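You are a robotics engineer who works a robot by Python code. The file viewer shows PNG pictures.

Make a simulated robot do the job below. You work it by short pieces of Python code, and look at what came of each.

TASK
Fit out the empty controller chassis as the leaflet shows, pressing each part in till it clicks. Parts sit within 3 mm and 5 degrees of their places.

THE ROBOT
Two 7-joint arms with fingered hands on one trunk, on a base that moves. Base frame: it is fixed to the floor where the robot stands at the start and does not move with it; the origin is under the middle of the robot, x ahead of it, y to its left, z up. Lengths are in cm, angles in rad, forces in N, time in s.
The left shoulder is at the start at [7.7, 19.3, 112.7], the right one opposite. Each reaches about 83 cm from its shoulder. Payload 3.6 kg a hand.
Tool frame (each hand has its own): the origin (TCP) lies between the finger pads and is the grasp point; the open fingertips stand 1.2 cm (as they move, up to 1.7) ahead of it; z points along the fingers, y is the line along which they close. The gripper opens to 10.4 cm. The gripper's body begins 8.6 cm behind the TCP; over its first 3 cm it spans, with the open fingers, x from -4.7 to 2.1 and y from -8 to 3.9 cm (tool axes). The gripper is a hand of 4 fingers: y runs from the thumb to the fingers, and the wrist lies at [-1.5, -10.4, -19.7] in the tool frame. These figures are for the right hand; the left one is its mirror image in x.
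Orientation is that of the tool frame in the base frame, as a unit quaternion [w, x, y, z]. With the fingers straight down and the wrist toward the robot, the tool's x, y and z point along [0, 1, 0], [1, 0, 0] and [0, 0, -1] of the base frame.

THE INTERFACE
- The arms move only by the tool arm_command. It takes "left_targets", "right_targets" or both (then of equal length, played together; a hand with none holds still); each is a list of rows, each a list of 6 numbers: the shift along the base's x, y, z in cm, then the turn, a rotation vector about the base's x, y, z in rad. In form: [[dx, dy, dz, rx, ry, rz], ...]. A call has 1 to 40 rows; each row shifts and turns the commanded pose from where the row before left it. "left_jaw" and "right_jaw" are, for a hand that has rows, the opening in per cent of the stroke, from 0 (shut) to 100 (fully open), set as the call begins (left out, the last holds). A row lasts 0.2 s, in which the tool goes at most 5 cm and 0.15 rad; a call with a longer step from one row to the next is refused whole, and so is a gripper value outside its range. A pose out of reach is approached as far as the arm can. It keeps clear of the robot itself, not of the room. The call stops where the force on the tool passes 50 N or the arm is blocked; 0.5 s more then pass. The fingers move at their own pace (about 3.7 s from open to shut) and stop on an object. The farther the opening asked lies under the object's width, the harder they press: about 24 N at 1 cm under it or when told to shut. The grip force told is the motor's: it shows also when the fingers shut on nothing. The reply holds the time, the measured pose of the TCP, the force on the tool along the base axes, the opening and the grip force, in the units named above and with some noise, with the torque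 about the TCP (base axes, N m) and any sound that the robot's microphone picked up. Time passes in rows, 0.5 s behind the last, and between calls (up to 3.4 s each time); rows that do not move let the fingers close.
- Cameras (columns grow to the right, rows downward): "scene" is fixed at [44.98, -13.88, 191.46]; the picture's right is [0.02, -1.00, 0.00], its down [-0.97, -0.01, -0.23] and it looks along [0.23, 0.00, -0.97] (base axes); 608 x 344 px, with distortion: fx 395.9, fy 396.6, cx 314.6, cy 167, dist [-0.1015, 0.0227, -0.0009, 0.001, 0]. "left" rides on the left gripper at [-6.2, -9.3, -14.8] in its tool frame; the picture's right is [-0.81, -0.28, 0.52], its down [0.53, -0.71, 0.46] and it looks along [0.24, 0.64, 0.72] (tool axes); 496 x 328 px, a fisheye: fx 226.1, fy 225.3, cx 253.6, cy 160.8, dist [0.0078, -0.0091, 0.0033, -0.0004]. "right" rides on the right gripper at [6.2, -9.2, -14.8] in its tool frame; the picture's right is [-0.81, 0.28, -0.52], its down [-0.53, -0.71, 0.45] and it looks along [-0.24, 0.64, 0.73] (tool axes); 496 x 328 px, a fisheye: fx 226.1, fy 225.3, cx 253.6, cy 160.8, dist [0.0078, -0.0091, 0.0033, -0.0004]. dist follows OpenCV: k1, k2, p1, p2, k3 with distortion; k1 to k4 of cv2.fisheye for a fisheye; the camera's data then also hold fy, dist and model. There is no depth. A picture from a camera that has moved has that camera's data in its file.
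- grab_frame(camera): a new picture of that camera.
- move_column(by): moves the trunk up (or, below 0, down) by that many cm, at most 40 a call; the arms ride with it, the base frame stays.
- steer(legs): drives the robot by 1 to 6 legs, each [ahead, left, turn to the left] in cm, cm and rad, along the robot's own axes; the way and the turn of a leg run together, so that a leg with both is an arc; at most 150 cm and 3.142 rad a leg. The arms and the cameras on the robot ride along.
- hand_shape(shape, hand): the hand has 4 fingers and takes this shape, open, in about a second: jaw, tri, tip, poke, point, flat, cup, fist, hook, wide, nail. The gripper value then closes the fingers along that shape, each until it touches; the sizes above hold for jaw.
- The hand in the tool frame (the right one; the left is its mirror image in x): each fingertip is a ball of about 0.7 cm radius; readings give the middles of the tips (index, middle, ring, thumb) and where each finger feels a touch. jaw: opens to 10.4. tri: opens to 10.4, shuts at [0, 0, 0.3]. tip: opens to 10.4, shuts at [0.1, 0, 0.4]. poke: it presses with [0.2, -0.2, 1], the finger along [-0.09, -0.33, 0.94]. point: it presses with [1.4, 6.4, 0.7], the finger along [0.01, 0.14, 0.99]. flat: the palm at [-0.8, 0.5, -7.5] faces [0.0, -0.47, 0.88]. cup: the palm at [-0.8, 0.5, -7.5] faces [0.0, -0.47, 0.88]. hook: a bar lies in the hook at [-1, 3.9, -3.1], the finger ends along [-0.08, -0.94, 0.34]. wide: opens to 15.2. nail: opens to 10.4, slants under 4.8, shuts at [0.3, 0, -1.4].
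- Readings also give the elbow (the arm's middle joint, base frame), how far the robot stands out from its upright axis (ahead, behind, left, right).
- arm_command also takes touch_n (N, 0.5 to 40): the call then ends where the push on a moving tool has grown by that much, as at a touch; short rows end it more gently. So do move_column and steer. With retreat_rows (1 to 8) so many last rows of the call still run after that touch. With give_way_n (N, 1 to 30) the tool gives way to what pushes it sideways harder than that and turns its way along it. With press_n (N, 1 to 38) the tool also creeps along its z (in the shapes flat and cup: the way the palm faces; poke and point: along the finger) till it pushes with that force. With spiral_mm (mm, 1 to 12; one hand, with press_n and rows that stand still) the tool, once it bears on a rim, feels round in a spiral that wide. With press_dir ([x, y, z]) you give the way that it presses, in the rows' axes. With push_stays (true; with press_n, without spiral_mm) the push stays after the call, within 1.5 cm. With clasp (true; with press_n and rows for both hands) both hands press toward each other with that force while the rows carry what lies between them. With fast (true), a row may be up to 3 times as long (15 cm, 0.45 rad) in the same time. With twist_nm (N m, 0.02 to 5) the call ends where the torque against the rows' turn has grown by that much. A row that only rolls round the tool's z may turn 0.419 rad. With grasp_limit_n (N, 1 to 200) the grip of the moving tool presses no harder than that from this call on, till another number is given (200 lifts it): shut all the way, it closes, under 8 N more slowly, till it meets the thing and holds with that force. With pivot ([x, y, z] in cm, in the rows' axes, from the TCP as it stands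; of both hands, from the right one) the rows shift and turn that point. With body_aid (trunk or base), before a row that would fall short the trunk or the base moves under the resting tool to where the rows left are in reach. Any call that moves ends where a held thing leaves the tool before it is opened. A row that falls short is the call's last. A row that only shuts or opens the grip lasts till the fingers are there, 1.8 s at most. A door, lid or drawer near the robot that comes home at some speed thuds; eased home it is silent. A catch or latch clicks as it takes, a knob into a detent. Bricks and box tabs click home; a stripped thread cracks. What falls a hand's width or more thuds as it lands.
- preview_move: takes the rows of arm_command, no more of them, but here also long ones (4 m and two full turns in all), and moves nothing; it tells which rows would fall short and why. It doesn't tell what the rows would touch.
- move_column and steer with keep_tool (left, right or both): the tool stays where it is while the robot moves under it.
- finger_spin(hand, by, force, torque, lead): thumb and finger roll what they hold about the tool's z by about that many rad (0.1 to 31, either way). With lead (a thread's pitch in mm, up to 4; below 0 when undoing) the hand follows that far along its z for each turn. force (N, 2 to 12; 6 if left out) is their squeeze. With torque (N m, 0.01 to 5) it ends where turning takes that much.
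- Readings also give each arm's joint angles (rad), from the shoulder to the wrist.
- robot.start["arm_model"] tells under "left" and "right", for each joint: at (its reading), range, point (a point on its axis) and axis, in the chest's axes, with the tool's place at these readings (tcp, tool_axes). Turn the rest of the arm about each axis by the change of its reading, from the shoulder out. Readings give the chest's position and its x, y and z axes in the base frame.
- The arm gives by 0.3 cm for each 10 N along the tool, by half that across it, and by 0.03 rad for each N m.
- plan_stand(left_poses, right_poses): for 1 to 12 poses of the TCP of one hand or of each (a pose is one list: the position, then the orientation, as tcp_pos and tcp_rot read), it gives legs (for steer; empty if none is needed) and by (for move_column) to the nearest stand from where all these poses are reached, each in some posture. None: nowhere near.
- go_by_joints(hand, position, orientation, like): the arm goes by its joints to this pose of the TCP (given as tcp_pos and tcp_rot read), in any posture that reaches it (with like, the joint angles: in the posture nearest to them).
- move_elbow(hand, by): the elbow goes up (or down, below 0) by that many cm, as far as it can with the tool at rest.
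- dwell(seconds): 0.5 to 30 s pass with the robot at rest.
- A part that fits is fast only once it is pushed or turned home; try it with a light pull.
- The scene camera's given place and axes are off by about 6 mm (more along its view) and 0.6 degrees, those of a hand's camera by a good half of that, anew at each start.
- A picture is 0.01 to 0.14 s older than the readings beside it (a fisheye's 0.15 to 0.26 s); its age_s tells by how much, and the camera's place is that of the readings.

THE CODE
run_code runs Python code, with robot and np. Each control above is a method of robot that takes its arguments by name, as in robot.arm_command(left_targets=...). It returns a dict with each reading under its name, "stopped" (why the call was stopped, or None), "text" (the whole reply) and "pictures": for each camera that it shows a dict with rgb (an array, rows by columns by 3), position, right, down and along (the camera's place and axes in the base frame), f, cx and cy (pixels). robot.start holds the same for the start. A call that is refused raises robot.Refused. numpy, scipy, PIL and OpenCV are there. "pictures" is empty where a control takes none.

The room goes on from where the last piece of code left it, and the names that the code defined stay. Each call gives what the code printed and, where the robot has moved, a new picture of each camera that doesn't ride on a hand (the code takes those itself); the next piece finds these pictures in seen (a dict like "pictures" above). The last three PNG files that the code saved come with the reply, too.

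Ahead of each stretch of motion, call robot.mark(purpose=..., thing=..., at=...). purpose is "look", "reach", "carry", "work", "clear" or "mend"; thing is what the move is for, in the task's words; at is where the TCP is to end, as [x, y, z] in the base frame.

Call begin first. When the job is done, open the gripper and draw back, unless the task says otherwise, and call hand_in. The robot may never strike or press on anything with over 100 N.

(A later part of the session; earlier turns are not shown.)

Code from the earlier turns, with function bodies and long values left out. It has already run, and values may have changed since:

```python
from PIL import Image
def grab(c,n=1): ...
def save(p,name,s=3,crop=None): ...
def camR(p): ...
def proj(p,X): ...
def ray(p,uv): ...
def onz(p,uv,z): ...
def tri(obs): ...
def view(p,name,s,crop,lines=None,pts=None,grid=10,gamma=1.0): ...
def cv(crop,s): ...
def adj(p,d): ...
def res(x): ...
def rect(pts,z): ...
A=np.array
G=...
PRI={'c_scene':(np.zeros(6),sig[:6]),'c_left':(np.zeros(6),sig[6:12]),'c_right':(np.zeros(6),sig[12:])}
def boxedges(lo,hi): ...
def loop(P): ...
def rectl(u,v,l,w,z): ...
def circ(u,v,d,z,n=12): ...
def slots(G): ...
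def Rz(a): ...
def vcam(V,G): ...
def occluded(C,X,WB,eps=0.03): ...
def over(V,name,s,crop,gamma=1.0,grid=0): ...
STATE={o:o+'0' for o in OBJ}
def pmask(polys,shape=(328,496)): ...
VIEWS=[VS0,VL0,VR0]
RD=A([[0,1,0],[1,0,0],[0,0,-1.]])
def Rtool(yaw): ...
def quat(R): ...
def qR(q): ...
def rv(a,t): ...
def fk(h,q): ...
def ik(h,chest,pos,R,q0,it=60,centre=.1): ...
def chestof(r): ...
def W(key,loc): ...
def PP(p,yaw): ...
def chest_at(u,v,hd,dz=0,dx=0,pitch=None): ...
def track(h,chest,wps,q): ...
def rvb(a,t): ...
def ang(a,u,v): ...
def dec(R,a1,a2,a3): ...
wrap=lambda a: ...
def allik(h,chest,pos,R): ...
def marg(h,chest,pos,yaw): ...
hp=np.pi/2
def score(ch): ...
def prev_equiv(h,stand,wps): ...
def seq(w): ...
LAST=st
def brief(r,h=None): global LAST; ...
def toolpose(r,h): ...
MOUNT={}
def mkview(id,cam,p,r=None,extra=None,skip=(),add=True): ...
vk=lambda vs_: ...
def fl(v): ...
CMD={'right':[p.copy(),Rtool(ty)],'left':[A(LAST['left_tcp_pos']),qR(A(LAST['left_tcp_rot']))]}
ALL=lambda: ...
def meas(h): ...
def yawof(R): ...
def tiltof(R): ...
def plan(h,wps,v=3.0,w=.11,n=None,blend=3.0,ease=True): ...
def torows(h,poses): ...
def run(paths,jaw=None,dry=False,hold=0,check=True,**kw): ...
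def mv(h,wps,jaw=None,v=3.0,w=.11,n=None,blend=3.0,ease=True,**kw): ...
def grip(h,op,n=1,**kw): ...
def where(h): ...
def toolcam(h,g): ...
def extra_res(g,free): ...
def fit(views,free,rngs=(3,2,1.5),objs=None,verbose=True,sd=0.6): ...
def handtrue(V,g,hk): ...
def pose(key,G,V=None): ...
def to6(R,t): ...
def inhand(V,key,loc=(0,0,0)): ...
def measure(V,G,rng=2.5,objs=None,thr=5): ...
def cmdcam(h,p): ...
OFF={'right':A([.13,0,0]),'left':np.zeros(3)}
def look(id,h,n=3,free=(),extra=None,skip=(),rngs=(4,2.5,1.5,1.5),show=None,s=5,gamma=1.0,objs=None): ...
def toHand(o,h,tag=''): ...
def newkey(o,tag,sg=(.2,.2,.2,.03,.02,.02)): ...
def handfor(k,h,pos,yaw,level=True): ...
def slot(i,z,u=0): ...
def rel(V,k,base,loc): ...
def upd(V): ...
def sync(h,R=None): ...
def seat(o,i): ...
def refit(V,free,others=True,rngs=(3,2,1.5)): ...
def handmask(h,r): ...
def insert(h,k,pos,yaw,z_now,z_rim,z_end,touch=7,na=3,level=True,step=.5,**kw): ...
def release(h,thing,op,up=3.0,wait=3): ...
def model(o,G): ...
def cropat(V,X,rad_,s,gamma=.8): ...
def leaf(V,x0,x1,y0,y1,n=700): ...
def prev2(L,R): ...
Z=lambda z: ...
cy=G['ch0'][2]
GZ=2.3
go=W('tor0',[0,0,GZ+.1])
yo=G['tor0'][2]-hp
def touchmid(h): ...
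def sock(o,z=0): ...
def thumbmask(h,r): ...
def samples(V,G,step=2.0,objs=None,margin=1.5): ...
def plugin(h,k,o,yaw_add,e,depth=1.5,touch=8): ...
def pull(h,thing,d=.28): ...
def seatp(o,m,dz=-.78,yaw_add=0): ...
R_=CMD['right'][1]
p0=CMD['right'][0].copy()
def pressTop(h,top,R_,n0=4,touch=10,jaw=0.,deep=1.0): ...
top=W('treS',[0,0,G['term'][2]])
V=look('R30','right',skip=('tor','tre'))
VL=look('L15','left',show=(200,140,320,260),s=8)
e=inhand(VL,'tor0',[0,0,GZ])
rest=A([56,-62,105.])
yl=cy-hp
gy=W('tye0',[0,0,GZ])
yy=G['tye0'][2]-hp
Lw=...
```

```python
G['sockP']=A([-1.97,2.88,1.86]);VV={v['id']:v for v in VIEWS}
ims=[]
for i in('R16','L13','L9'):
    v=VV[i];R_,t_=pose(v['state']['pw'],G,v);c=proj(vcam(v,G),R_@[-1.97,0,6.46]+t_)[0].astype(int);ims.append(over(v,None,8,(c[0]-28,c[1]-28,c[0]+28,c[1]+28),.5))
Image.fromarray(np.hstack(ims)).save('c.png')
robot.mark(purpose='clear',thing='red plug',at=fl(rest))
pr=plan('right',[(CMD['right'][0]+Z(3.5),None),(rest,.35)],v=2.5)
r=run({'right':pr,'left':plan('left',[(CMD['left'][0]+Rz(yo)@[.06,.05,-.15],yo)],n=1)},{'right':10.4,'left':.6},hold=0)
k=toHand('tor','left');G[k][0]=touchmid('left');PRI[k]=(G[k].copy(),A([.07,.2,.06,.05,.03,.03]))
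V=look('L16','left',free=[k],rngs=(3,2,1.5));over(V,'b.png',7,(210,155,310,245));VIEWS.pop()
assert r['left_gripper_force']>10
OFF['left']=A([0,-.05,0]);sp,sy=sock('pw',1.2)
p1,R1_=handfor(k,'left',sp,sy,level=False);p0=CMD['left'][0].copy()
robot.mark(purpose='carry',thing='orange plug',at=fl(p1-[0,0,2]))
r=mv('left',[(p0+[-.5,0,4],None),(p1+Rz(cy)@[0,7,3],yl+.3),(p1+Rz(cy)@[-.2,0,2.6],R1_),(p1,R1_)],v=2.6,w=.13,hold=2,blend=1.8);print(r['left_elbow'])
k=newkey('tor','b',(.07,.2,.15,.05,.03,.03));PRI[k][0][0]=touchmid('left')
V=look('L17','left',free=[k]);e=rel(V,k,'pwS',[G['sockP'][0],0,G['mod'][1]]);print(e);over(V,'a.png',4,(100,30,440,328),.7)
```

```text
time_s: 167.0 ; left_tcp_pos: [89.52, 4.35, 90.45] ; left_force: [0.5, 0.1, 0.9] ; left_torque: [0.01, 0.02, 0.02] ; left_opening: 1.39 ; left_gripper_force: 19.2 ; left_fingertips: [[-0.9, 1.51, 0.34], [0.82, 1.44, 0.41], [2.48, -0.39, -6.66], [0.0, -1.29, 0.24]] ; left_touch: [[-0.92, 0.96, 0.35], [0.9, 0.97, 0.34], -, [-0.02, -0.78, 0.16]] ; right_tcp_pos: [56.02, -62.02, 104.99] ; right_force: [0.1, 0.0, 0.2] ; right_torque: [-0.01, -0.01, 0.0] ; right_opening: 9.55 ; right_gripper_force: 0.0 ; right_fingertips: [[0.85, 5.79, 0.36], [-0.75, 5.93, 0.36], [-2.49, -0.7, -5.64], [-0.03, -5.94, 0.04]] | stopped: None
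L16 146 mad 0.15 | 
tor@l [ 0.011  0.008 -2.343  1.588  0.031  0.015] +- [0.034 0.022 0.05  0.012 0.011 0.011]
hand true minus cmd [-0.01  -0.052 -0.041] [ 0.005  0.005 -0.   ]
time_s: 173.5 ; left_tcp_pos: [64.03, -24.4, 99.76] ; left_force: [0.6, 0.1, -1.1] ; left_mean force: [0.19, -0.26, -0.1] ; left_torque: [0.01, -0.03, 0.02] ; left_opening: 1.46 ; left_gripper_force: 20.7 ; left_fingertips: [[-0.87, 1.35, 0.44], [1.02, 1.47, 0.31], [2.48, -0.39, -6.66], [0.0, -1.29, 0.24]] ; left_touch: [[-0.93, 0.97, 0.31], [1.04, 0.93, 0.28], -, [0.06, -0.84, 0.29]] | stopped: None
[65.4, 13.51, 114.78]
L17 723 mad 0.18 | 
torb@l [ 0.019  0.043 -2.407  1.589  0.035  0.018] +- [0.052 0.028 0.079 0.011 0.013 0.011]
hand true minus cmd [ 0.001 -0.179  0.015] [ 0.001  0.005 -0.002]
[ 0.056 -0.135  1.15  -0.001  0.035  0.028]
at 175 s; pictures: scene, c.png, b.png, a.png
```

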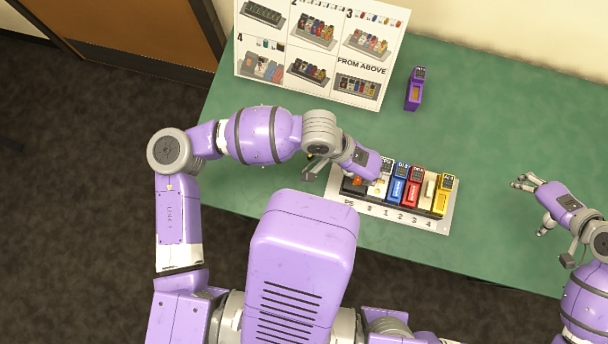

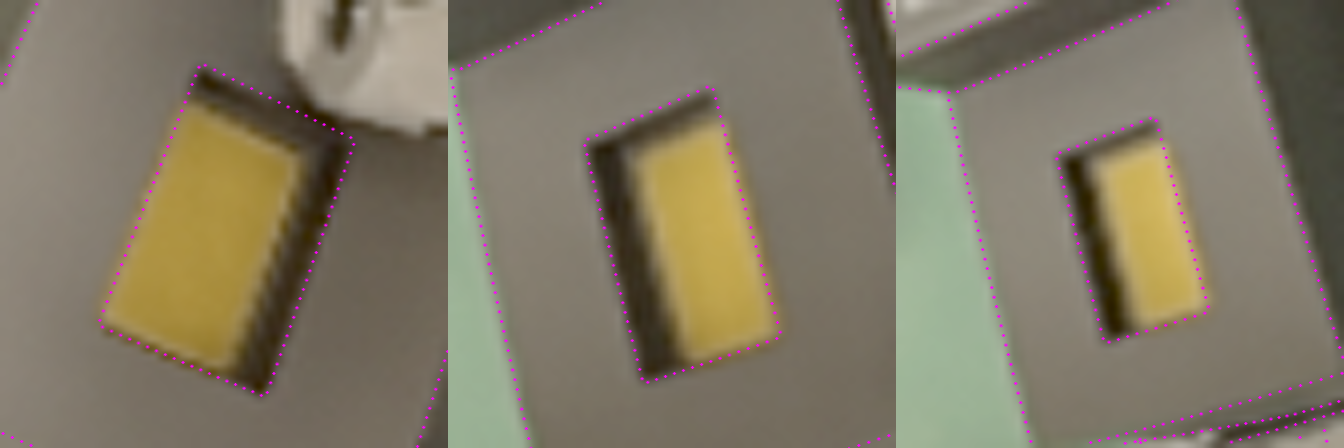

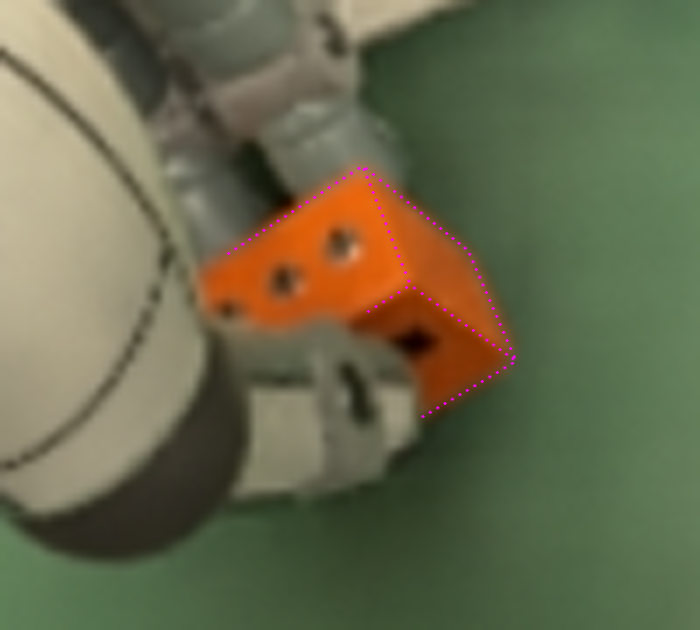

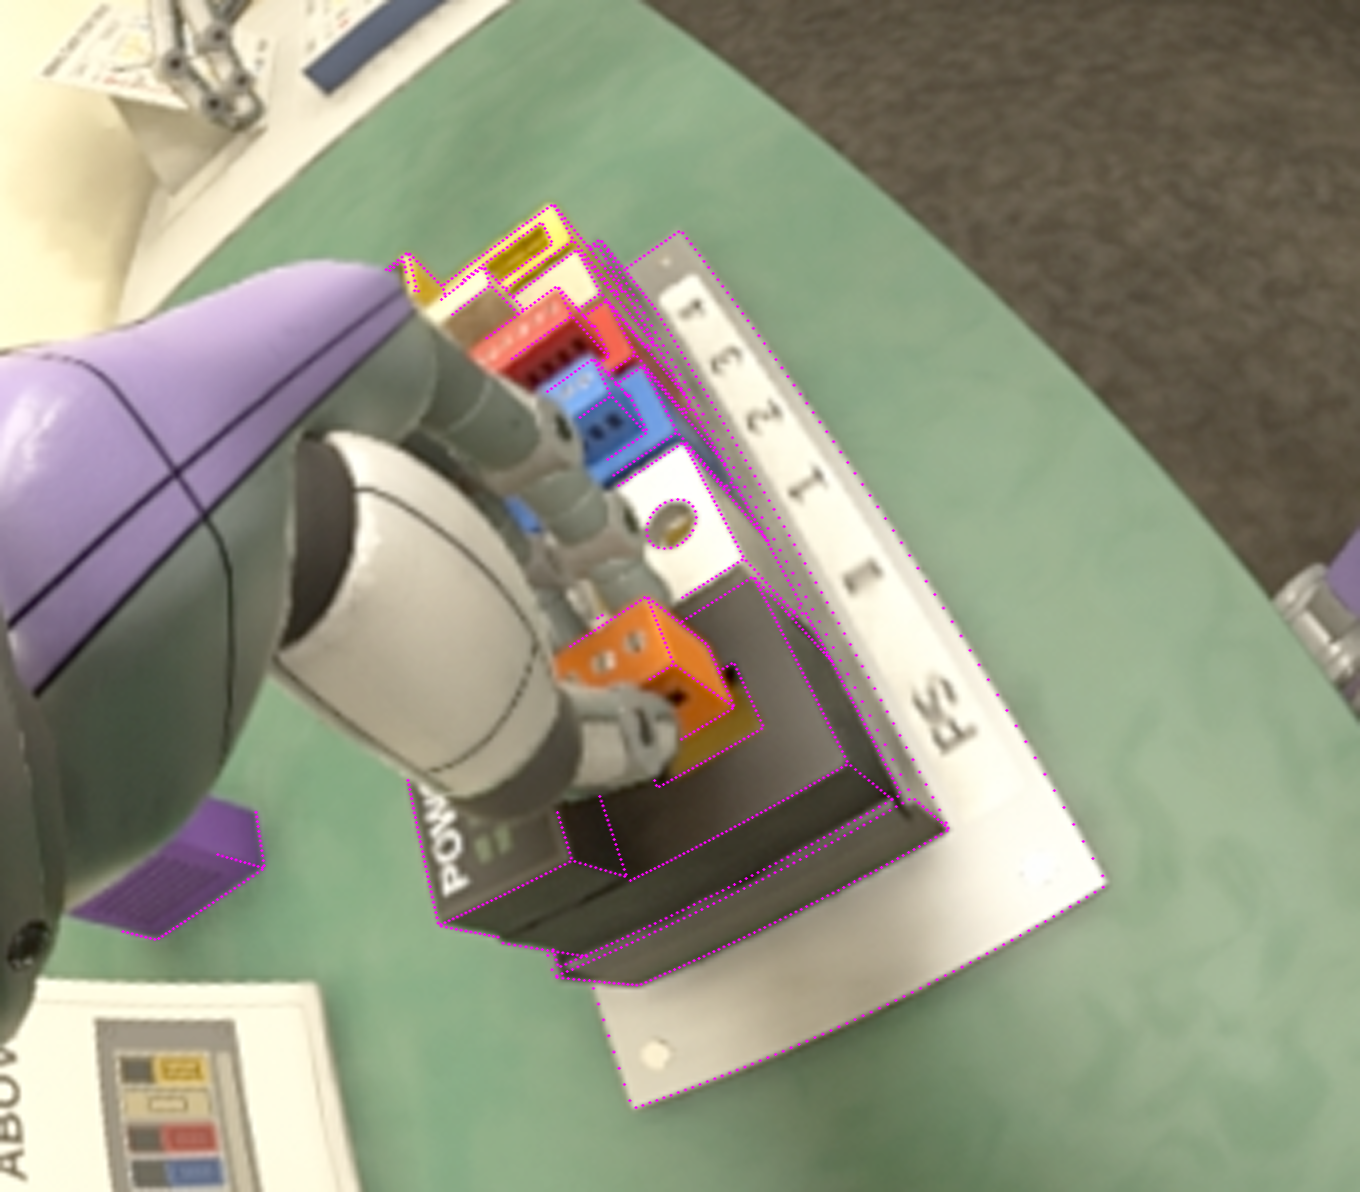

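```python
G[k][4]*=.3;G[k][5]*=.6
robot.mark(purpose='work',thing='orange plug',at=fl(handfor(k,'left',sock('pw',-.7)[0],sy)[0]))
r=plugin('left',k,'pw',0,e,depth=1.6)
k=newkey('tor','c',(.07,.2,.15,.05,.03,.03));PRI[k][0][0]=touchmid('left')
V=look('L18','left',free=[k]);print(rel(V,k,'pwS',[G['sockP'][0],0,G['mod'][1]]));over(V,'a.png',7,(210,150,330,260),.65);VIEWS.pop()
if 'snap' in r['text']: f=pull('left','orange plug')
```

```text
time_s: 178.7 ; left_tcp_pos: [63.99, -24.23, 97.93] ; left_force: [-0.5, -0.8, 2.2] ; left_torque: [-0.01, -0.01, 0.02] ; left_opening: 1.48 ; left_gripper_force: 21.1 ; left_fingertips: [[-0.77, 1.4, 0.32], [1.02, 1.47, 0.31], [2.48, -0.39, -6.66], [0.13, -1.38, 0.18]] ; left_touch: [[-0.79, 1.01, 0.26], [0.97, 0.9, 0.25], -, [0.17, -0.88, 0.24]] ; heard: snap ; stopped in row 13 (left hand): the force on the tool changed by as much as was asked; the commanded pose now lies on the row's line, as far along as the tool got | stopped: stopped in row 13 (left hand): the force on the tool changed by as much as was asked; the commanded pose now lies on the row's line, as far along as the tool got
part bottom below rim by 0.83
L18 694 mad 0.21 | 
torc@l [ 0.039  0.157 -2.376  1.58   0.026 -0.003] +- [0.061 0.042 0.08  0.016 0.017 0.015]
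hand true minus cmd [-0.045 -0.125  0.116] [-0.001  0.004 -0.002]
[ 0.037 -0.047 -0.701 -0.012  0.014 -0.006]
time_s: 182.6 ; left_tcp_pos: [63.99, -24.21, 97.97] ; left_force: [-0.5, -2.0, -3.7] ; left_torque: [-0.04, -0.02, 0.03] ; left_opening: 1.46 ; left_gripper_force: 20.2 ; left_fingertips: [[-0.77, 1.4, 0.32], [0.96, 1.28, 0.41], [2.48, -0.39, -6.66], [0.13, -1.38, 0.18]] ; left_touch: [[-0.78, 1.03, 0.34], [1.06, 1.04, 0.4], -, [0.1, -0.79, 0.15]] | stopped: None
at 183 s; pictures: scene, a.png
```

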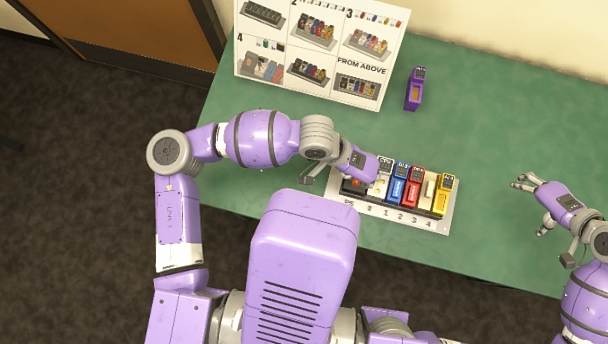

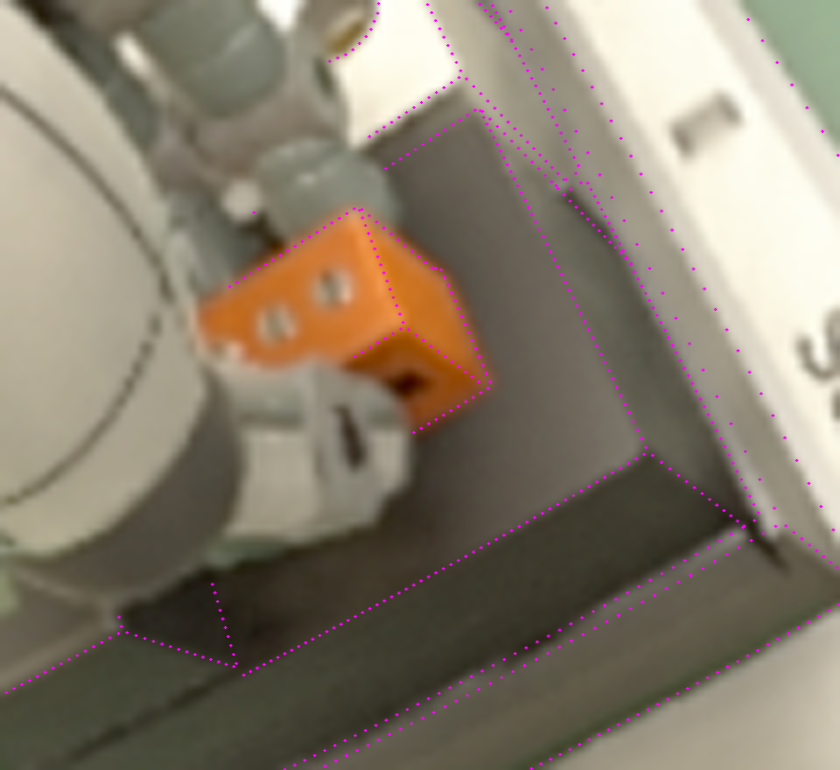

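```python
seatp('tor','pw',-.7)
release('left','orange plug',3.2,wait=2)
p0=CMD['left'][0].copy();OFF['left']=A([-.03,-.05,0]);gy=W('tye0',[-.22,0,2.4])-OFF['left']
robot.mark(purpose='reach',thing='yellow plug',at=fl(gy))
r=mv('left',[(p0+[1.5,5,.7],yl+.15),(gy+Z(5.5),yy),(gy,yy)],v=3,w=.13,hold=2);print(r['left_elbow'])
V=look('L19','left',show=(150,30,440,328),s=3);e=inhand(V,'tye0',[-.22,0,2.4]);print(e)
```

```text
time_s: 186.0 ; left_tcp_pos: [64.08, -24.18, 100.97] ; left_force: [0.8, -0.2, 0.1] ; left_torque: [0.02, 0.03, 0.03] ; left_opening: 3.37 ; left_gripper_force: 0.2 ; left_fingertips: [[-0.91, 2.29, 0.29], [0.91, 2.25, 0.31], [2.46, -0.73, -5.58], [-0.03, -2.35, 0.26]] | stopped: None
time_s: 189.8 ; left_tcp_pos: [76.75, 0.35, 90.59] ; left_force: [0.2, -0.2, 0.4] ; left_mean force: [0.18, 0.13, -0.36] ; left_torque: [-0.01, -0.01, 0.03] ; left_opening: 3.37 ; left_gripper_force: 0.1 ; left_fingertips: [[-0.91, 2.29, 0.29], [0.91, 2.25, 0.31], [2.46, -0.73, -5.58], [-0.03, -2.35, 0.26]] | stopped: None
[54.93, 33.5, 111.51]
L19 263 mad 0.16 | 
hand true minus cmd [-0.069  0.04   0.09 ] [ 0.003  0.    -0.002]
[ 0.094 -0.029 -0.09   1.573 -0.002  0.002]
at 191 s; pictures: scene, a.png
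```

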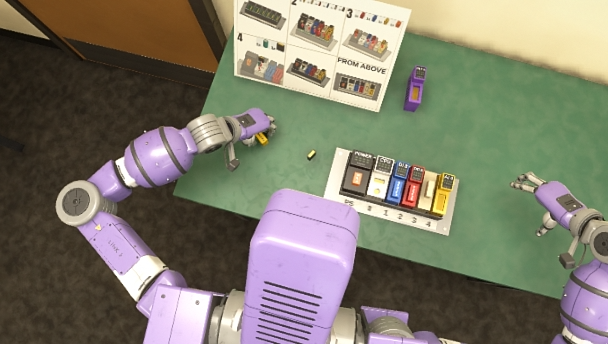

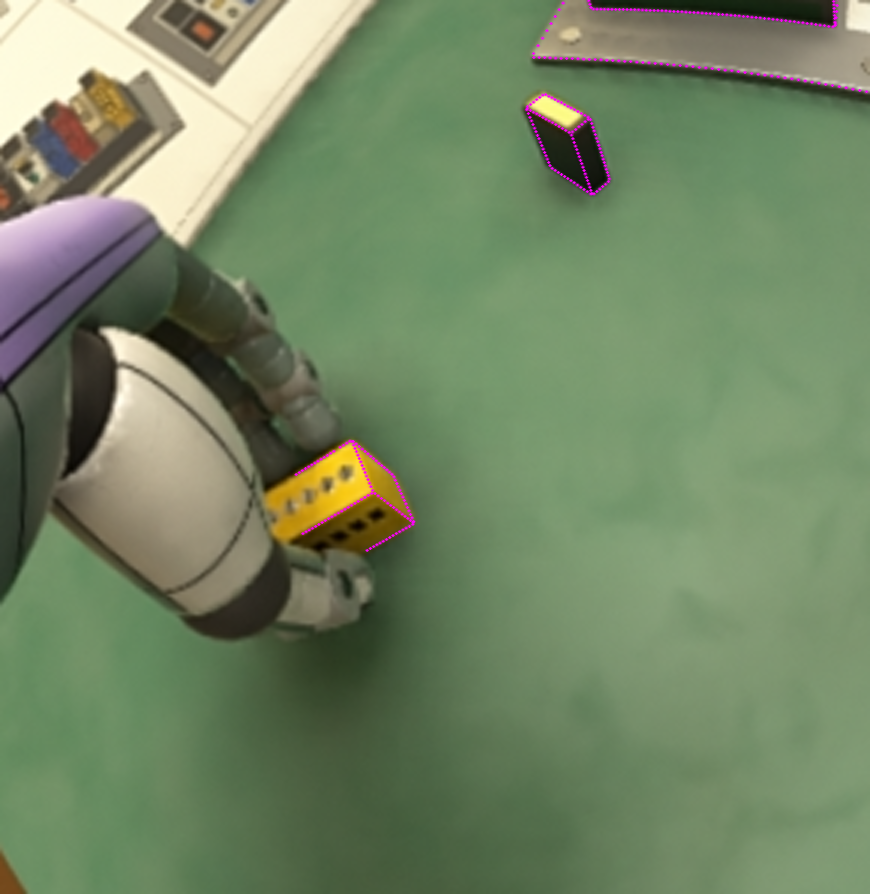

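```python
r=mv('left',[(CMD['left'][0]+Rz(yy)@[.08,0,-.05],yy)],jaw=.6,n=1,hold=5)
k=toHand('tye','left');G[k][0]=touchmid('left');PRI[k]=(G[k].copy(),A([.07,.2,.06,.05,.03,.03]))
V=look('L20','left',free=[k],rngs=(3,2,1.5));VIEWS.pop()
assert r['left_gripper_force']>10
OFF['left']=A([0,-.12,0]);sp,sy=sock('yel',1.2)
p1,R1_=handfor(k,'left',sp,sy,level=False);p0=CMD['left'][0].copy()
robot.mark(purpose='carry',thing='yellow plug',at=fl(p1-[0,0,2]))
r=mv('left',[(p0+[0,0,4],None),(p0+[-7,-15,12],yy-.45),(p1+Rz(cy)@[-.2,0,2.7],R1_),(p1,R1_)],v=2.8,w=.13,hold=2,blend=1.6);print(r['left_elbow'])
k=newkey('tye','b',(.07,.2,.15,.05,.03,.03));PRI[k][0][0]=touchmid('left')
V=look('L21','left',free=[k]);e=rel(V,k,'yelS',[G['sock'][0],0,G['mod'][1]]);print(e);over(V,'a.png',6,(180,130,400,328),.8)
VR=look('R31','right',skip=('tye',));VR['hand']['l']=handtrue(V,G,'l');c=proj(vcam(VR,G),sp)[0].astype(int);print(c);over(VR,'b.png',8,(max(c[0]-60,0),max(c[1]-60,0),c[0]+70,c[1]+60),.8);VIEWS.pop();
```

```text
time_s: 195.4 ; left_tcp_pos: [76.76, 0.28, 90.51] ; left_force: [0.6, -0.7, -0.1] ; left_mean force: [0.21, 0.05, 0.16] ; left_torque: [-0.03, -0.01, 0.02] ; left_opening: 1.32 ; left_gripper_force: 16.3 ; left_fingertips: [[-0.87, 1.4, 0.38], [0.97, 1.23, 0.38], [2.54, -0.61, -6.45], [-0.05, -1.43, 0.28]] ; left_touch: [[-0.81, 0.9, 0.42], [0.92, 0.76, 0.42], -, [0.01, -0.88, 0.27]] | stopped: None
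L20 300 mad 0.16 | 
tye@l [-0.07   0.121 -2.474  1.619  0.023  0.004] +- [0.035 0.021 0.049 0.01  0.01  0.008]
hand true minus cmd [-0.005 -0.121 -0.022] [-0.001  0.002 -0.003]
time_s: 202.3 ; left_tcp_pos: [58.4, -44.6, 99.85] ; left_force: [1.2, 0.0, 0.0] ; left_mean force: [-0.07, 0.15, -0.2] ; left_torque: [0.02, 0.0, -0.01] ; left_opening: 1.21 ; left_gripper_force: 14.7 ; left_fingertips: [[-0.87, 1.4, 0.38], [0.81, 1.27, 0.4], [2.51, -0.46, -6.59], [-0.05, -1.43, 0.28]] ; left_touch: [[-0.83, 0.93, 0.41], [0.8, 0.84, 0.41], -, [-0.04, -0.91, 0.27]] | stopped: None
[60.8, -6.45, 117.07]
L21 878 mad 0.2 | 
tyeb@l [-0.074  0.143 -2.535  1.616  0.046 -0.001] +- [0.045 0.031 0.073 0.012 0.009 0.01 ]
hand true minus cmd [-0.111  0.008 -0.134] [ 0.002  0.004 -0.005]
[-0.131  0.1    1.006 -0.009  0.048  0.018]
R31 579 mad 0.17 | 
hand true minus cmd [0.077 0.11  0.052] [ 0.003  0.004 -0.004]
[141 105]
at 206 s; pictures: scene, a.png, b.png
```

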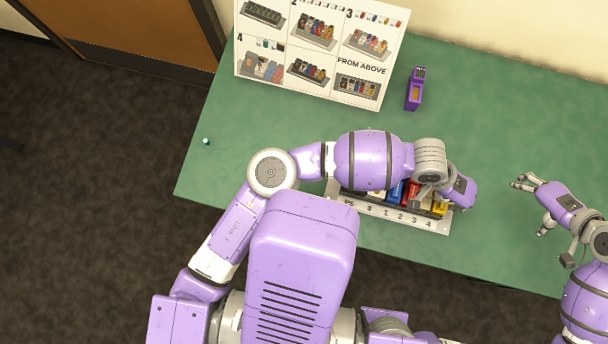

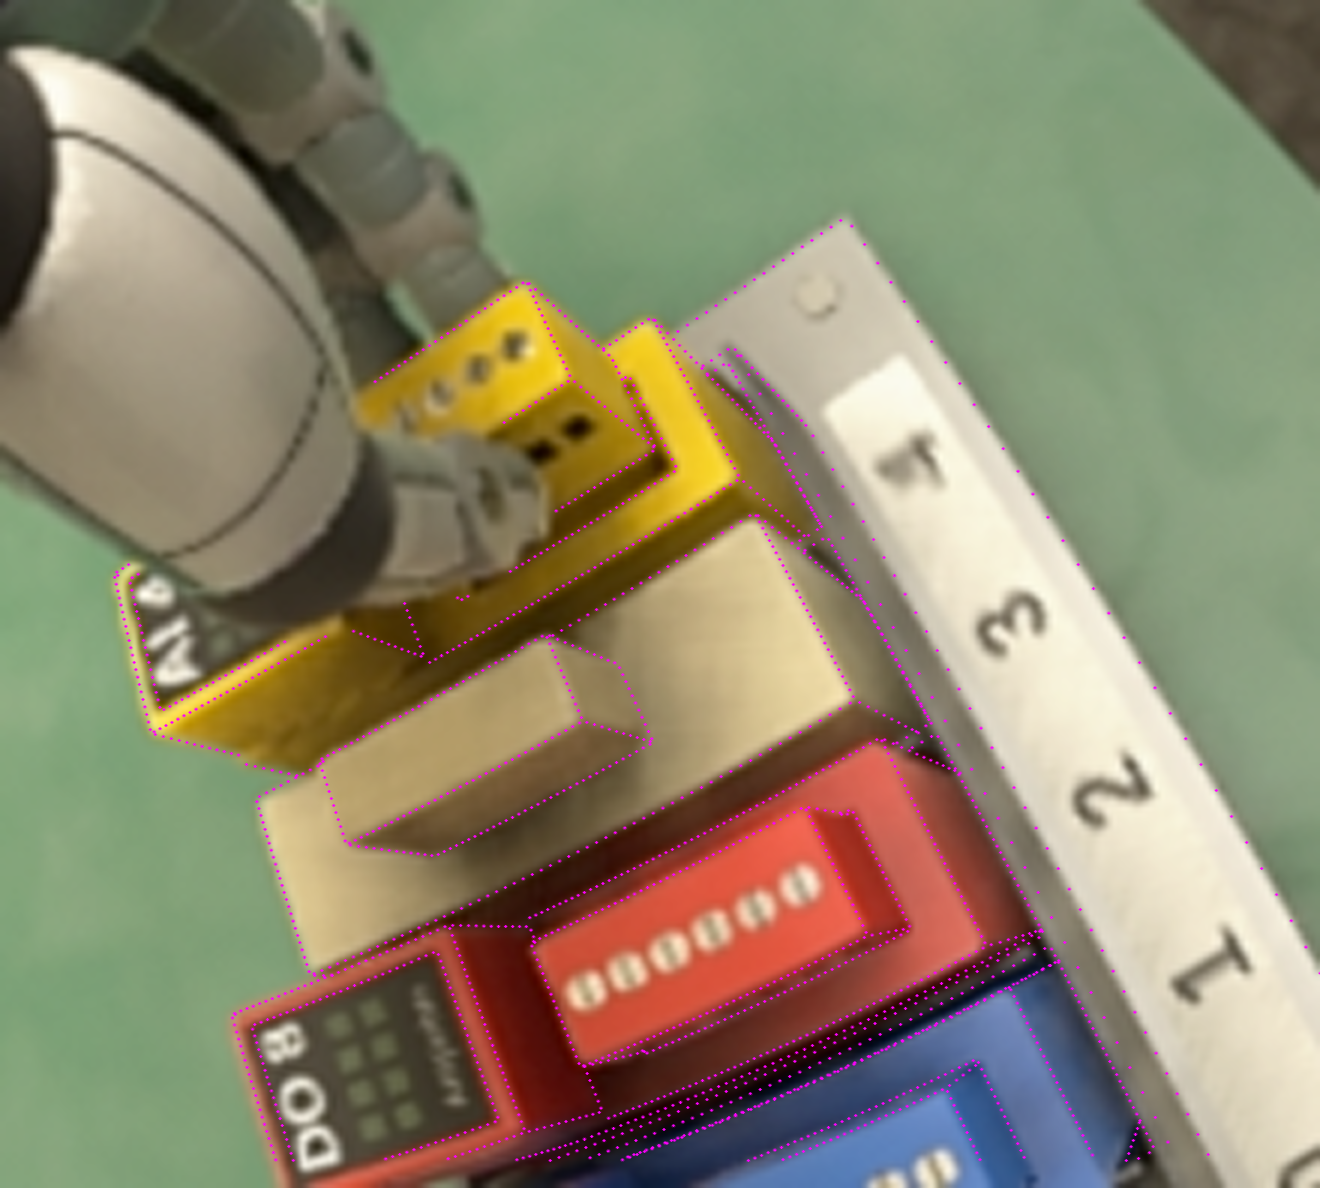

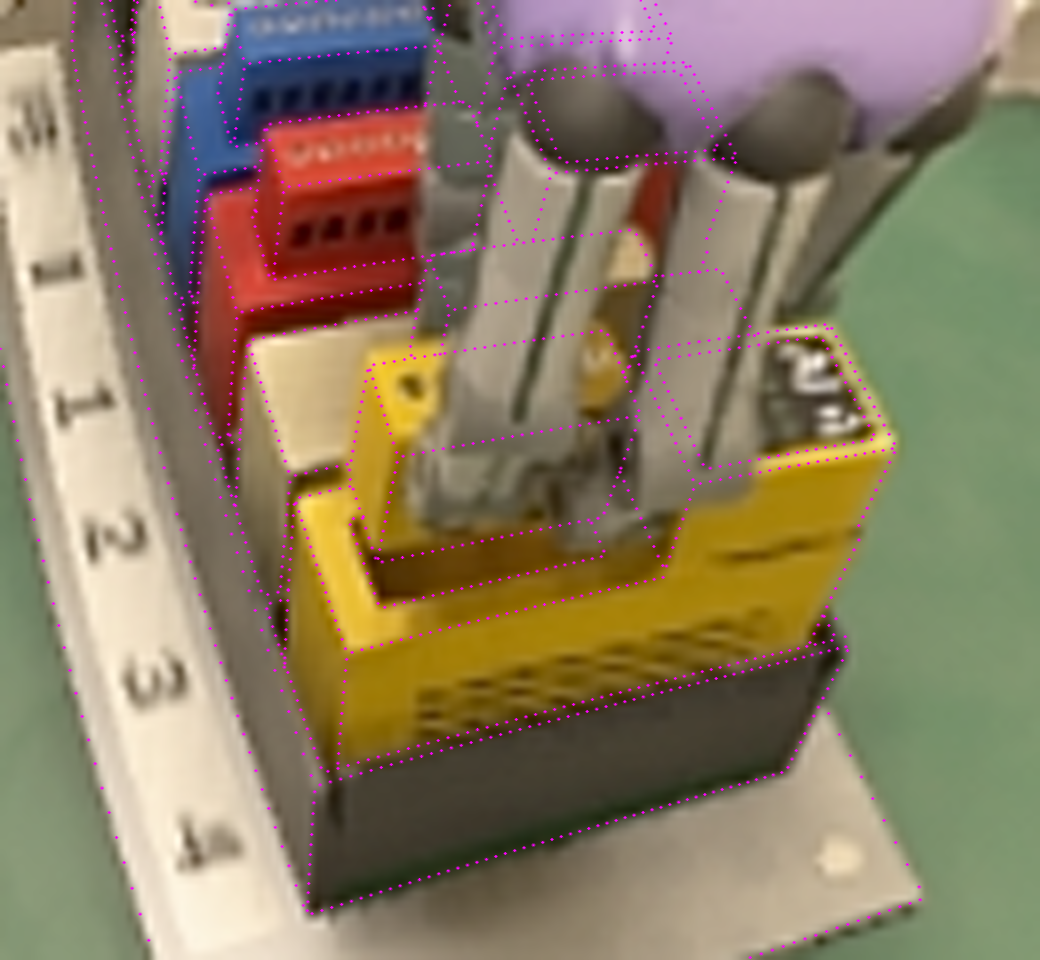

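```python
G[k][4]*=.5
robot.mark(purpose='work',thing='yellow plug',at=fl(handfor(k,'left',sock('yel',-.7)[0],sy)[0]))
r=plugin('left',k,'yel',0.004,e,depth=1.6)
k=newkey('tye','c',(.07,.2,.15,.05,.03,.03));PRI[k][0][0]=touchmid('left')
V=look('L22','left',free=[k]);print(rel(V,k,'yelS',[G['sock'][0],0,G['mod'][1]]));over(V,'a.png',7,(210,150,330,260),.65);VIEWS.pop()
if 'snap' in r['text']: f=pull('left','yellow plug')
for y in(-1.83,-1.5,-1.2,-.9): print(y,marg('left',chestof(LAST),W('bat0',[0,0,2.2]),y))
```

```text
time_s: 210.1 ; left_tcp_pos: [58.62, -44.97, 98.08] ; left_force: [-1.3, -1.1, 1.2] ; left_torque: [0.01, 0.03, -0.04] ; left_opening: 1.25 ; left_gripper_force: 15.4 ; left_fingertips: [[-0.84, 1.35, 0.44], [0.9, 1.23, 0.43], [2.51, -0.46, -6.59], [0.01, -1.49, 0.39]] ; left_touch: [[-0.9, 0.93, 0.4], [0.95, 0.77, 0.43], -, [-0.01, -1.01, 0.33]] ; heard: snap ; stopped in row 13 (left hand): the force on the tool changed by as much as was asked; the commanded pose now lies on the row's line, as far along as the tool got | stopped: stopped in row 13 (left hand): the force on the tool changed by as much as was asked; the commanded pose now lies on the row's line, as far along as the tool got
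part bottom below rim by 0.91
L22 902 mad 0.23 | 
tyec@l [-0.072  0.157 -2.509  1.622  0.032 -0.013] +- [0.061 0.042 0.076 0.014 0.014 0.013]
hand true minus cmd [-0.06  -0.076 -0.004] [ 0.003  0.004 -0.005]
[ 0.022 -0.072 -0.757  0.005  0.012  0.007]
time_s: 214.3 ; left_tcp_pos: [58.63, -44.95, 98.1] ; left_force: [-1.9, -2.5, -2.8] ; left_torque: [0.0, -0.01, -0.01] ; left_opening: 1.26 ; left_gripper_force: 16.6 ; left_fingertips: [[-0.84, 1.35, 0.44], [0.77, 1.28, 0.4], [2.51, -0.46, -6.59], [-0.06, -1.42, 0.27]] ; left_touch: [[-0.93, 0.9, 0.27], [0.75, 0.82, 0.42], -, [0.03, -0.91, 0.26]] | stopped: None
-1.83 [0.615 0.673 0.438 0.517]
-1.5 [0.783 0.829 0.503 0.619]
-1.2 [0.724 0.675 0.67  0.703]
-0.9 [0.583 0.292 0.583 0.526]
at 215 s; pictures: scene, a.png
```

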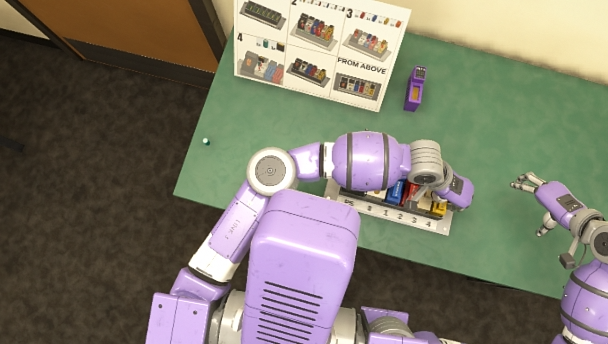

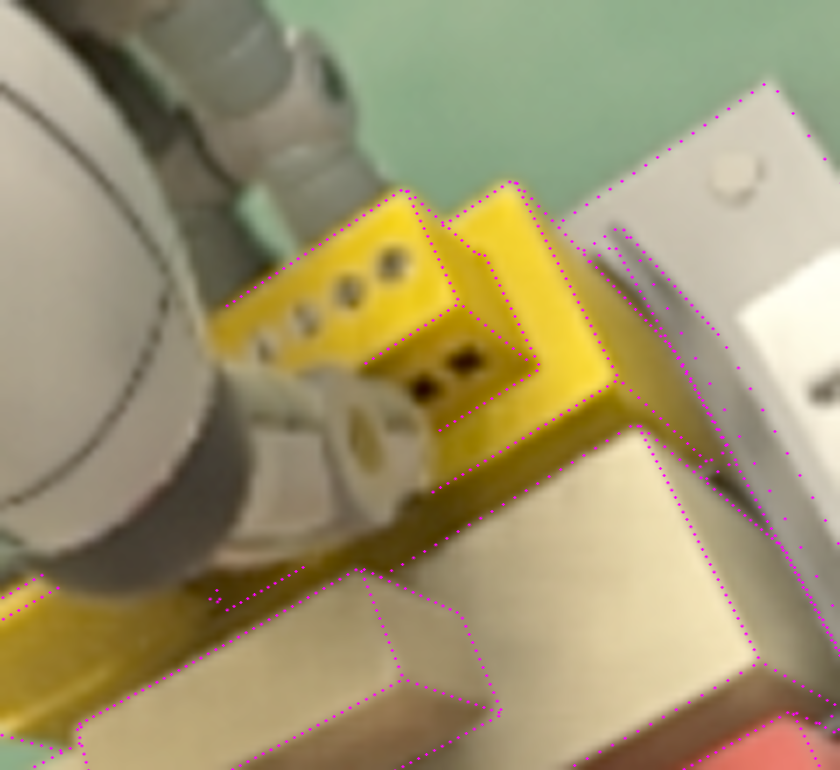

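```python
seatp('tye','yel',-.72)
release('left','yellow plug',2.4,up=4.0,wait=2)
yb=-1.2;OFF['left']=A([-.03,-.03,0]);gb=W('bat0',[0,0,2.2])-OFF['left']
robot.mark(purpose='reach',thing='battery',at=fl(gb))
brief(robot.hand_shape(shape='tip',hand='left'),'left');sync('left')
p0=CMD['left'][0].copy()
r=mv('left',[(p0+[9,30,.3],-1.5),(gb+Z(6),yb),(gb+Z(2.2),yb)],jaw=2.8,v=3.6,w=.13,hold=2);print(r['left_elbow'])
_m2=model
def model(o,G):
    if o!='bat': return _m2(o,G)
    d,h=G['batd'];B=[(A([-d*.36,-d*.36,0]),A([d*.36,d*.36,h])),(A([-d*.48,-d*.15,0]),A([d*.48,d*.15,h])),(A([-d*.15,-d*.48,0]),A([d*.15,d*.48,h]))]
    E=circ(0,0,d,h,16)
    if BATDIR is not None:
        a=BATDIR;P=[(d/2*np.cos(t),d/2*np.sin(t),0) for t in a+np.linspace(-hp,hp,9)]
        E+=[(A(P[i]),A(P[i+1])) for i in range(8)]+[(A(P[i]),A(P[i])+[0,0,h]) for i in(0,8)]
    return B,A(E,float)
cp=CMD['left'][0]+CMD['left'][1]@MOUNT['left'][1];BATDIR=np.arctan2(*(cp-gb)[[1,0]])
V=look('L23','left',show=(200,140,330,270),s=8);e=inhand(V,'bat0',[0,0,2.2]);print(e);over(V,'b.png',2,(0,0,496,328))
```

```text
time_s: 217.8 ; left_tcp_pos: [58.38, -44.68, 102.26] ; left_force: [0.0, 0.1, 0.0] ; left_torque: [-0.01, 0.01, -0.02] ; left_opening: 2.69 ; left_gripper_force: 0.1 ; left_fingertips: [[-0.77, 1.78, 0.41], [0.87, 1.91, 0.37], [2.56, -0.74, -5.72], [-0.04, -2.01, 0.15]] | stopped: None
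time_s: 219.0 ; left_tcp_pos: [58.38, -44.68, 102.23] ; left_force: [0.1, -0.1, -0.3] ; left_torque: [0.01, 0.0, 0.01] ; left_opening: 9.6 ; left_gripper_force: 0.1 ; left_fingertips: [[-0.06, 5.61, 0.28], [0.9, -0.31, -4.31], [2.46, -0.74, -5.55], [0.08, -5.84, 0.26]] | stopped: None
time_s: 225.5 ; left_tcp_pos: [75.74, 15.22, 92.28] ; left_force: [0.1, 0.0, -0.6] ; left_mean force: [0.43, 0.41, -0.49] ; left_torque: [-0.01, -0.02, 0.01] ; left_opening: 2.74 ; left_gripper_force: 0.0 ; left_fingertips: [[0.01, 2.13, 0.34], [0.93, -0.42, -4.68], [2.42, -0.69, -5.47], [0.01, -2.19, 0.34]] | stopped: None
[47.46, 38.59, 113.05]
L23 143 mad 0.21 | 
hand true minus cmd [-0.2   -0.049 -0.132] [ 0.005  0.005 -0.003]
[ 0.056  0.171 -2.067  1.202 -0.005 -0.005]
at 227 s; pictures: scene, a.png, b.png
```

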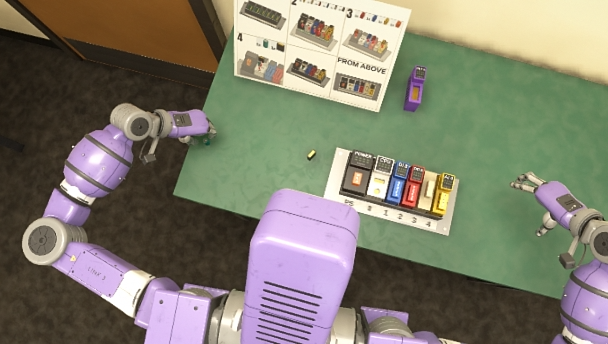

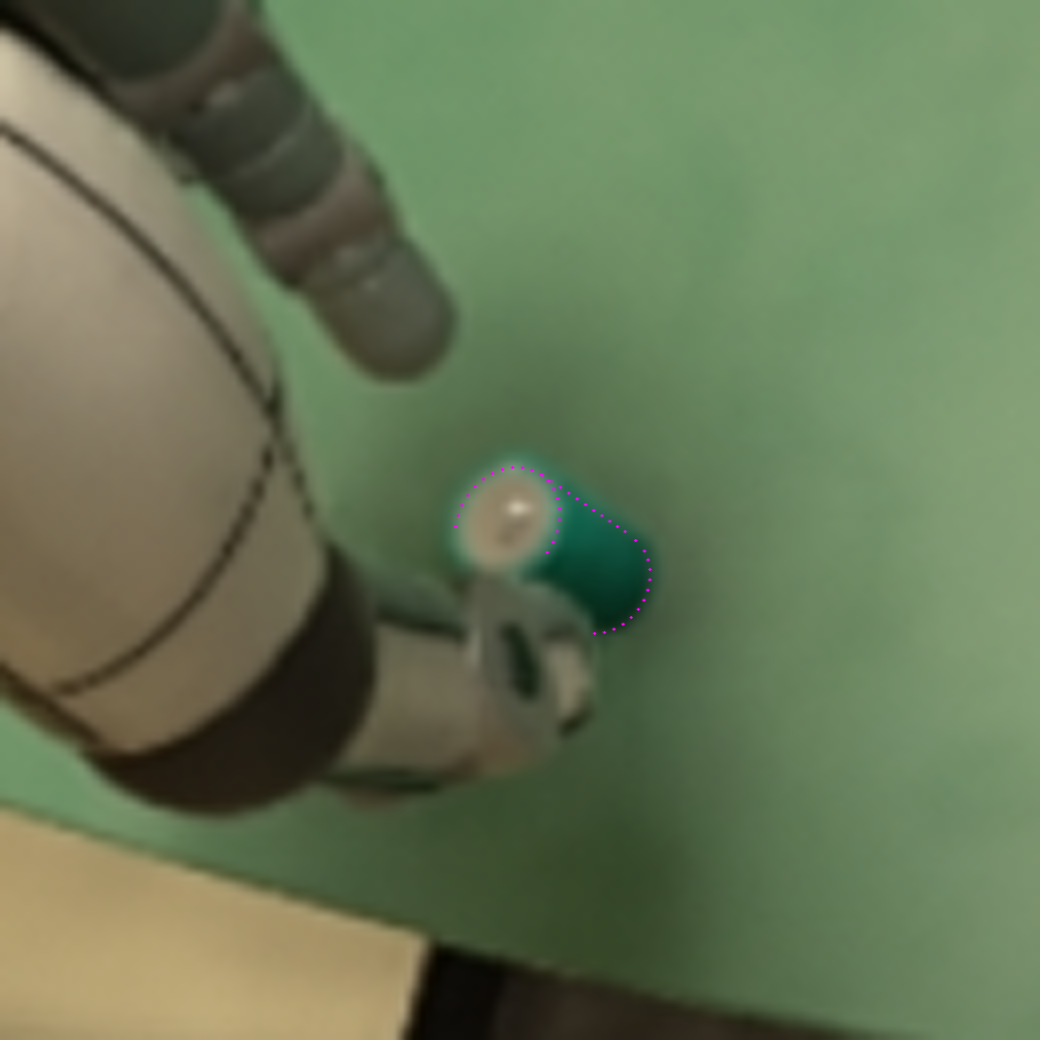

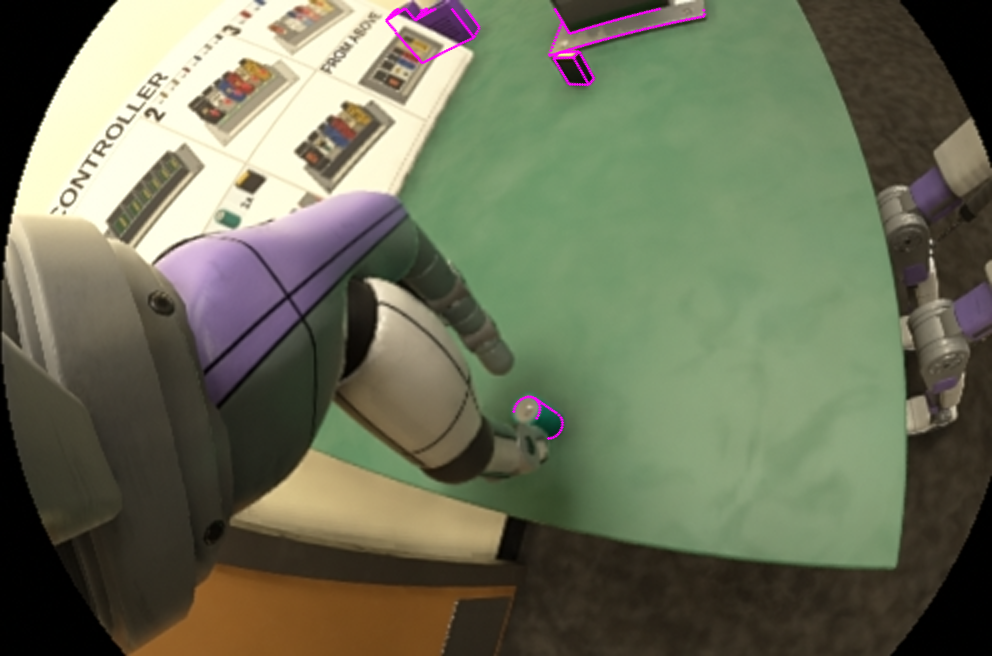

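```python
print(proj(toolcam('left',G),A(LAST['left_fingertips']))[[0,3]],'seen (249.3,180.2)')
V['skip']=('pur',);G['batd']=A([1.4,2.35]);G['bat1']=G['bat0'].copy();G['bat1'][2]=0;PRI['bat1']=(G['bat1'].copy(),A([.07,.07,1e-4]));V['state']['bat']=STATE['bat']='bat1'
PRI['batd']=(A([1.38,2.35]),A([.03,.06]))
refit(V,['bat1','batd'],others=False,rngs=(2,1.5));e=inhand(V,'bat1',[0,0,2.2]);print(e);print(CMD['left'][0],meas('left')[0])
Rh,th=handtrue(V,G,'l');im=view(vcam(V,G),'a.png',12,(225,160,295,245),pts=A(LAST['left_fingertips'])@(Rh@RD).T+th,gamma=.6);over(V,'b.png',12,(225,160,295,245),.6);
```

```text
[[248.469 178.929]
 [263.324 221.585]] seen (249.3,180.2)
L23 109 mad 0.22 | 
bat1 [75.678 15.244 -0.   ] +- [0.063 0.065 0.   ]
batd [1.371 2.363] +- [0.027 0.05 ]
off [-0.232 -0.05  -0.102] [ 0.006  0.007 -0.002]
[ 0.067  0.191 -2.096  1.202 -0.006 -0.007]
[75.723 15.274 92.576] [75.659 15.26  92.26 ]
at 229 s; pictures: a.png, b.png
```

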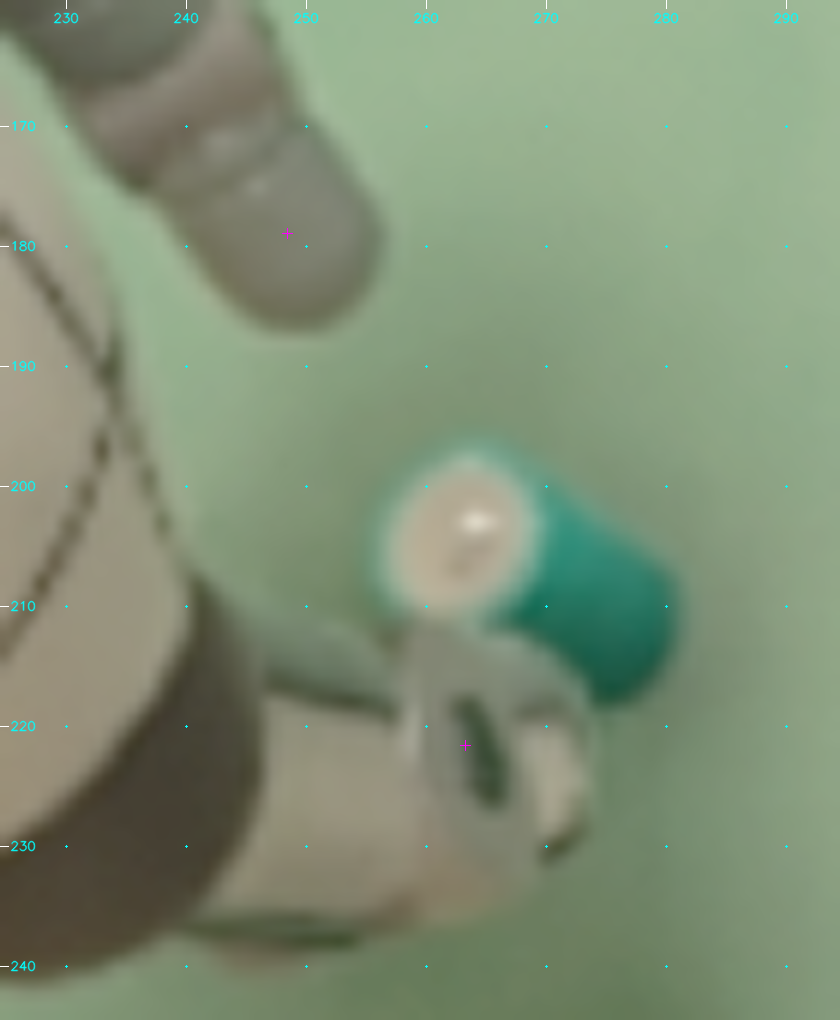

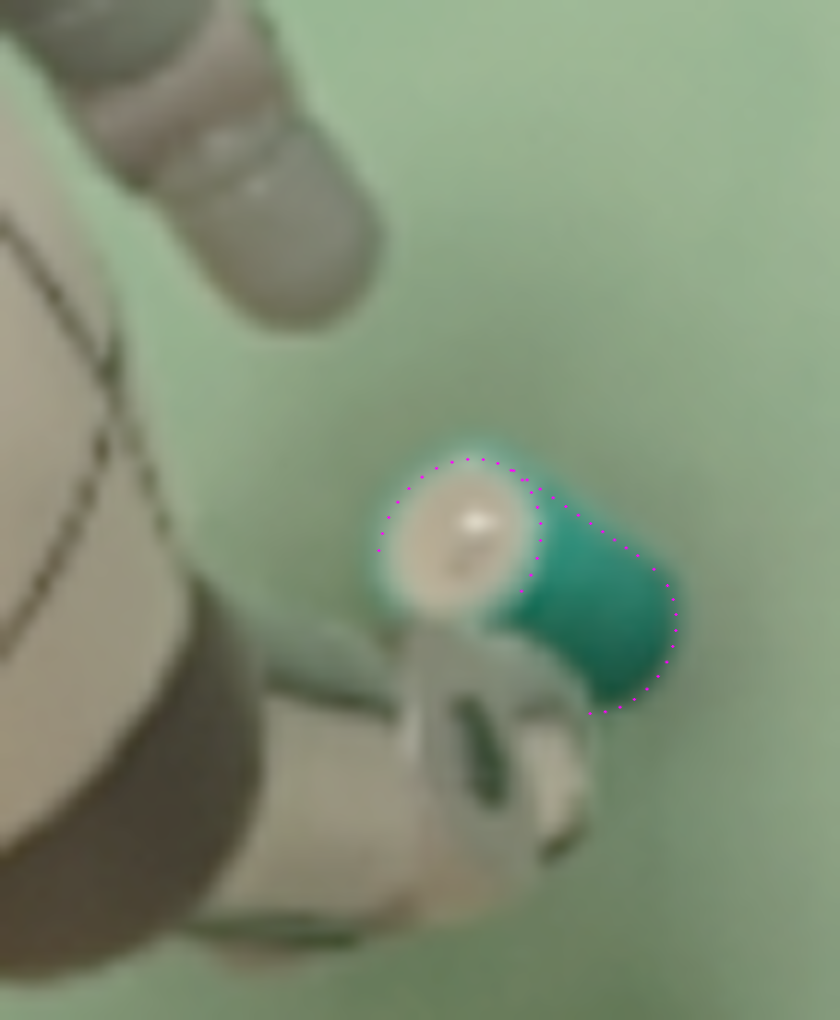

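```python
tg=CMD['left'][0]+Rz(yb)@[.03,.17,-2.02]
r=mv('left',[(tg,yb)],jaw=2.3,n=4,hold=2)
V=look('L24','left',skip=('pur',));e=inhand(V,'bat1',[0,0,2.2]);print(e,meas('left')[0])
Rh,th=handtrue(V,G,'l');over(V,'a.png',12,(225,160,295,245),.6);
```

```text
time_s: 232.4 ; left_tcp_pos: [75.82, 15.15, 90.29] ; left_force: [-0.6, 0.8, 0.4] ; left_mean force: [-0.01, -0.11, -0.21] ; left_torque: [0.02, -0.03, -0.02] ; left_opening: 2.2 ; left_gripper_force: 0.1 ; left_fingertips: [[0.01, 1.79, 0.4], [0.92, -0.24, -4.74], [2.42, -0.69, -5.47], [0.01, -1.89, 0.36]] | stopped: None
L24 71 mad 0.22 | 
hand true minus cmd [-0.194 -0.04  -0.077] [ 0.004  0.003 -0.004]
[ 0.015 -0.027 -0.103  1.204 -0.004 -0.003] [75.771 15.203 90.279]
at 234 s; pictures: scene, a.png
```

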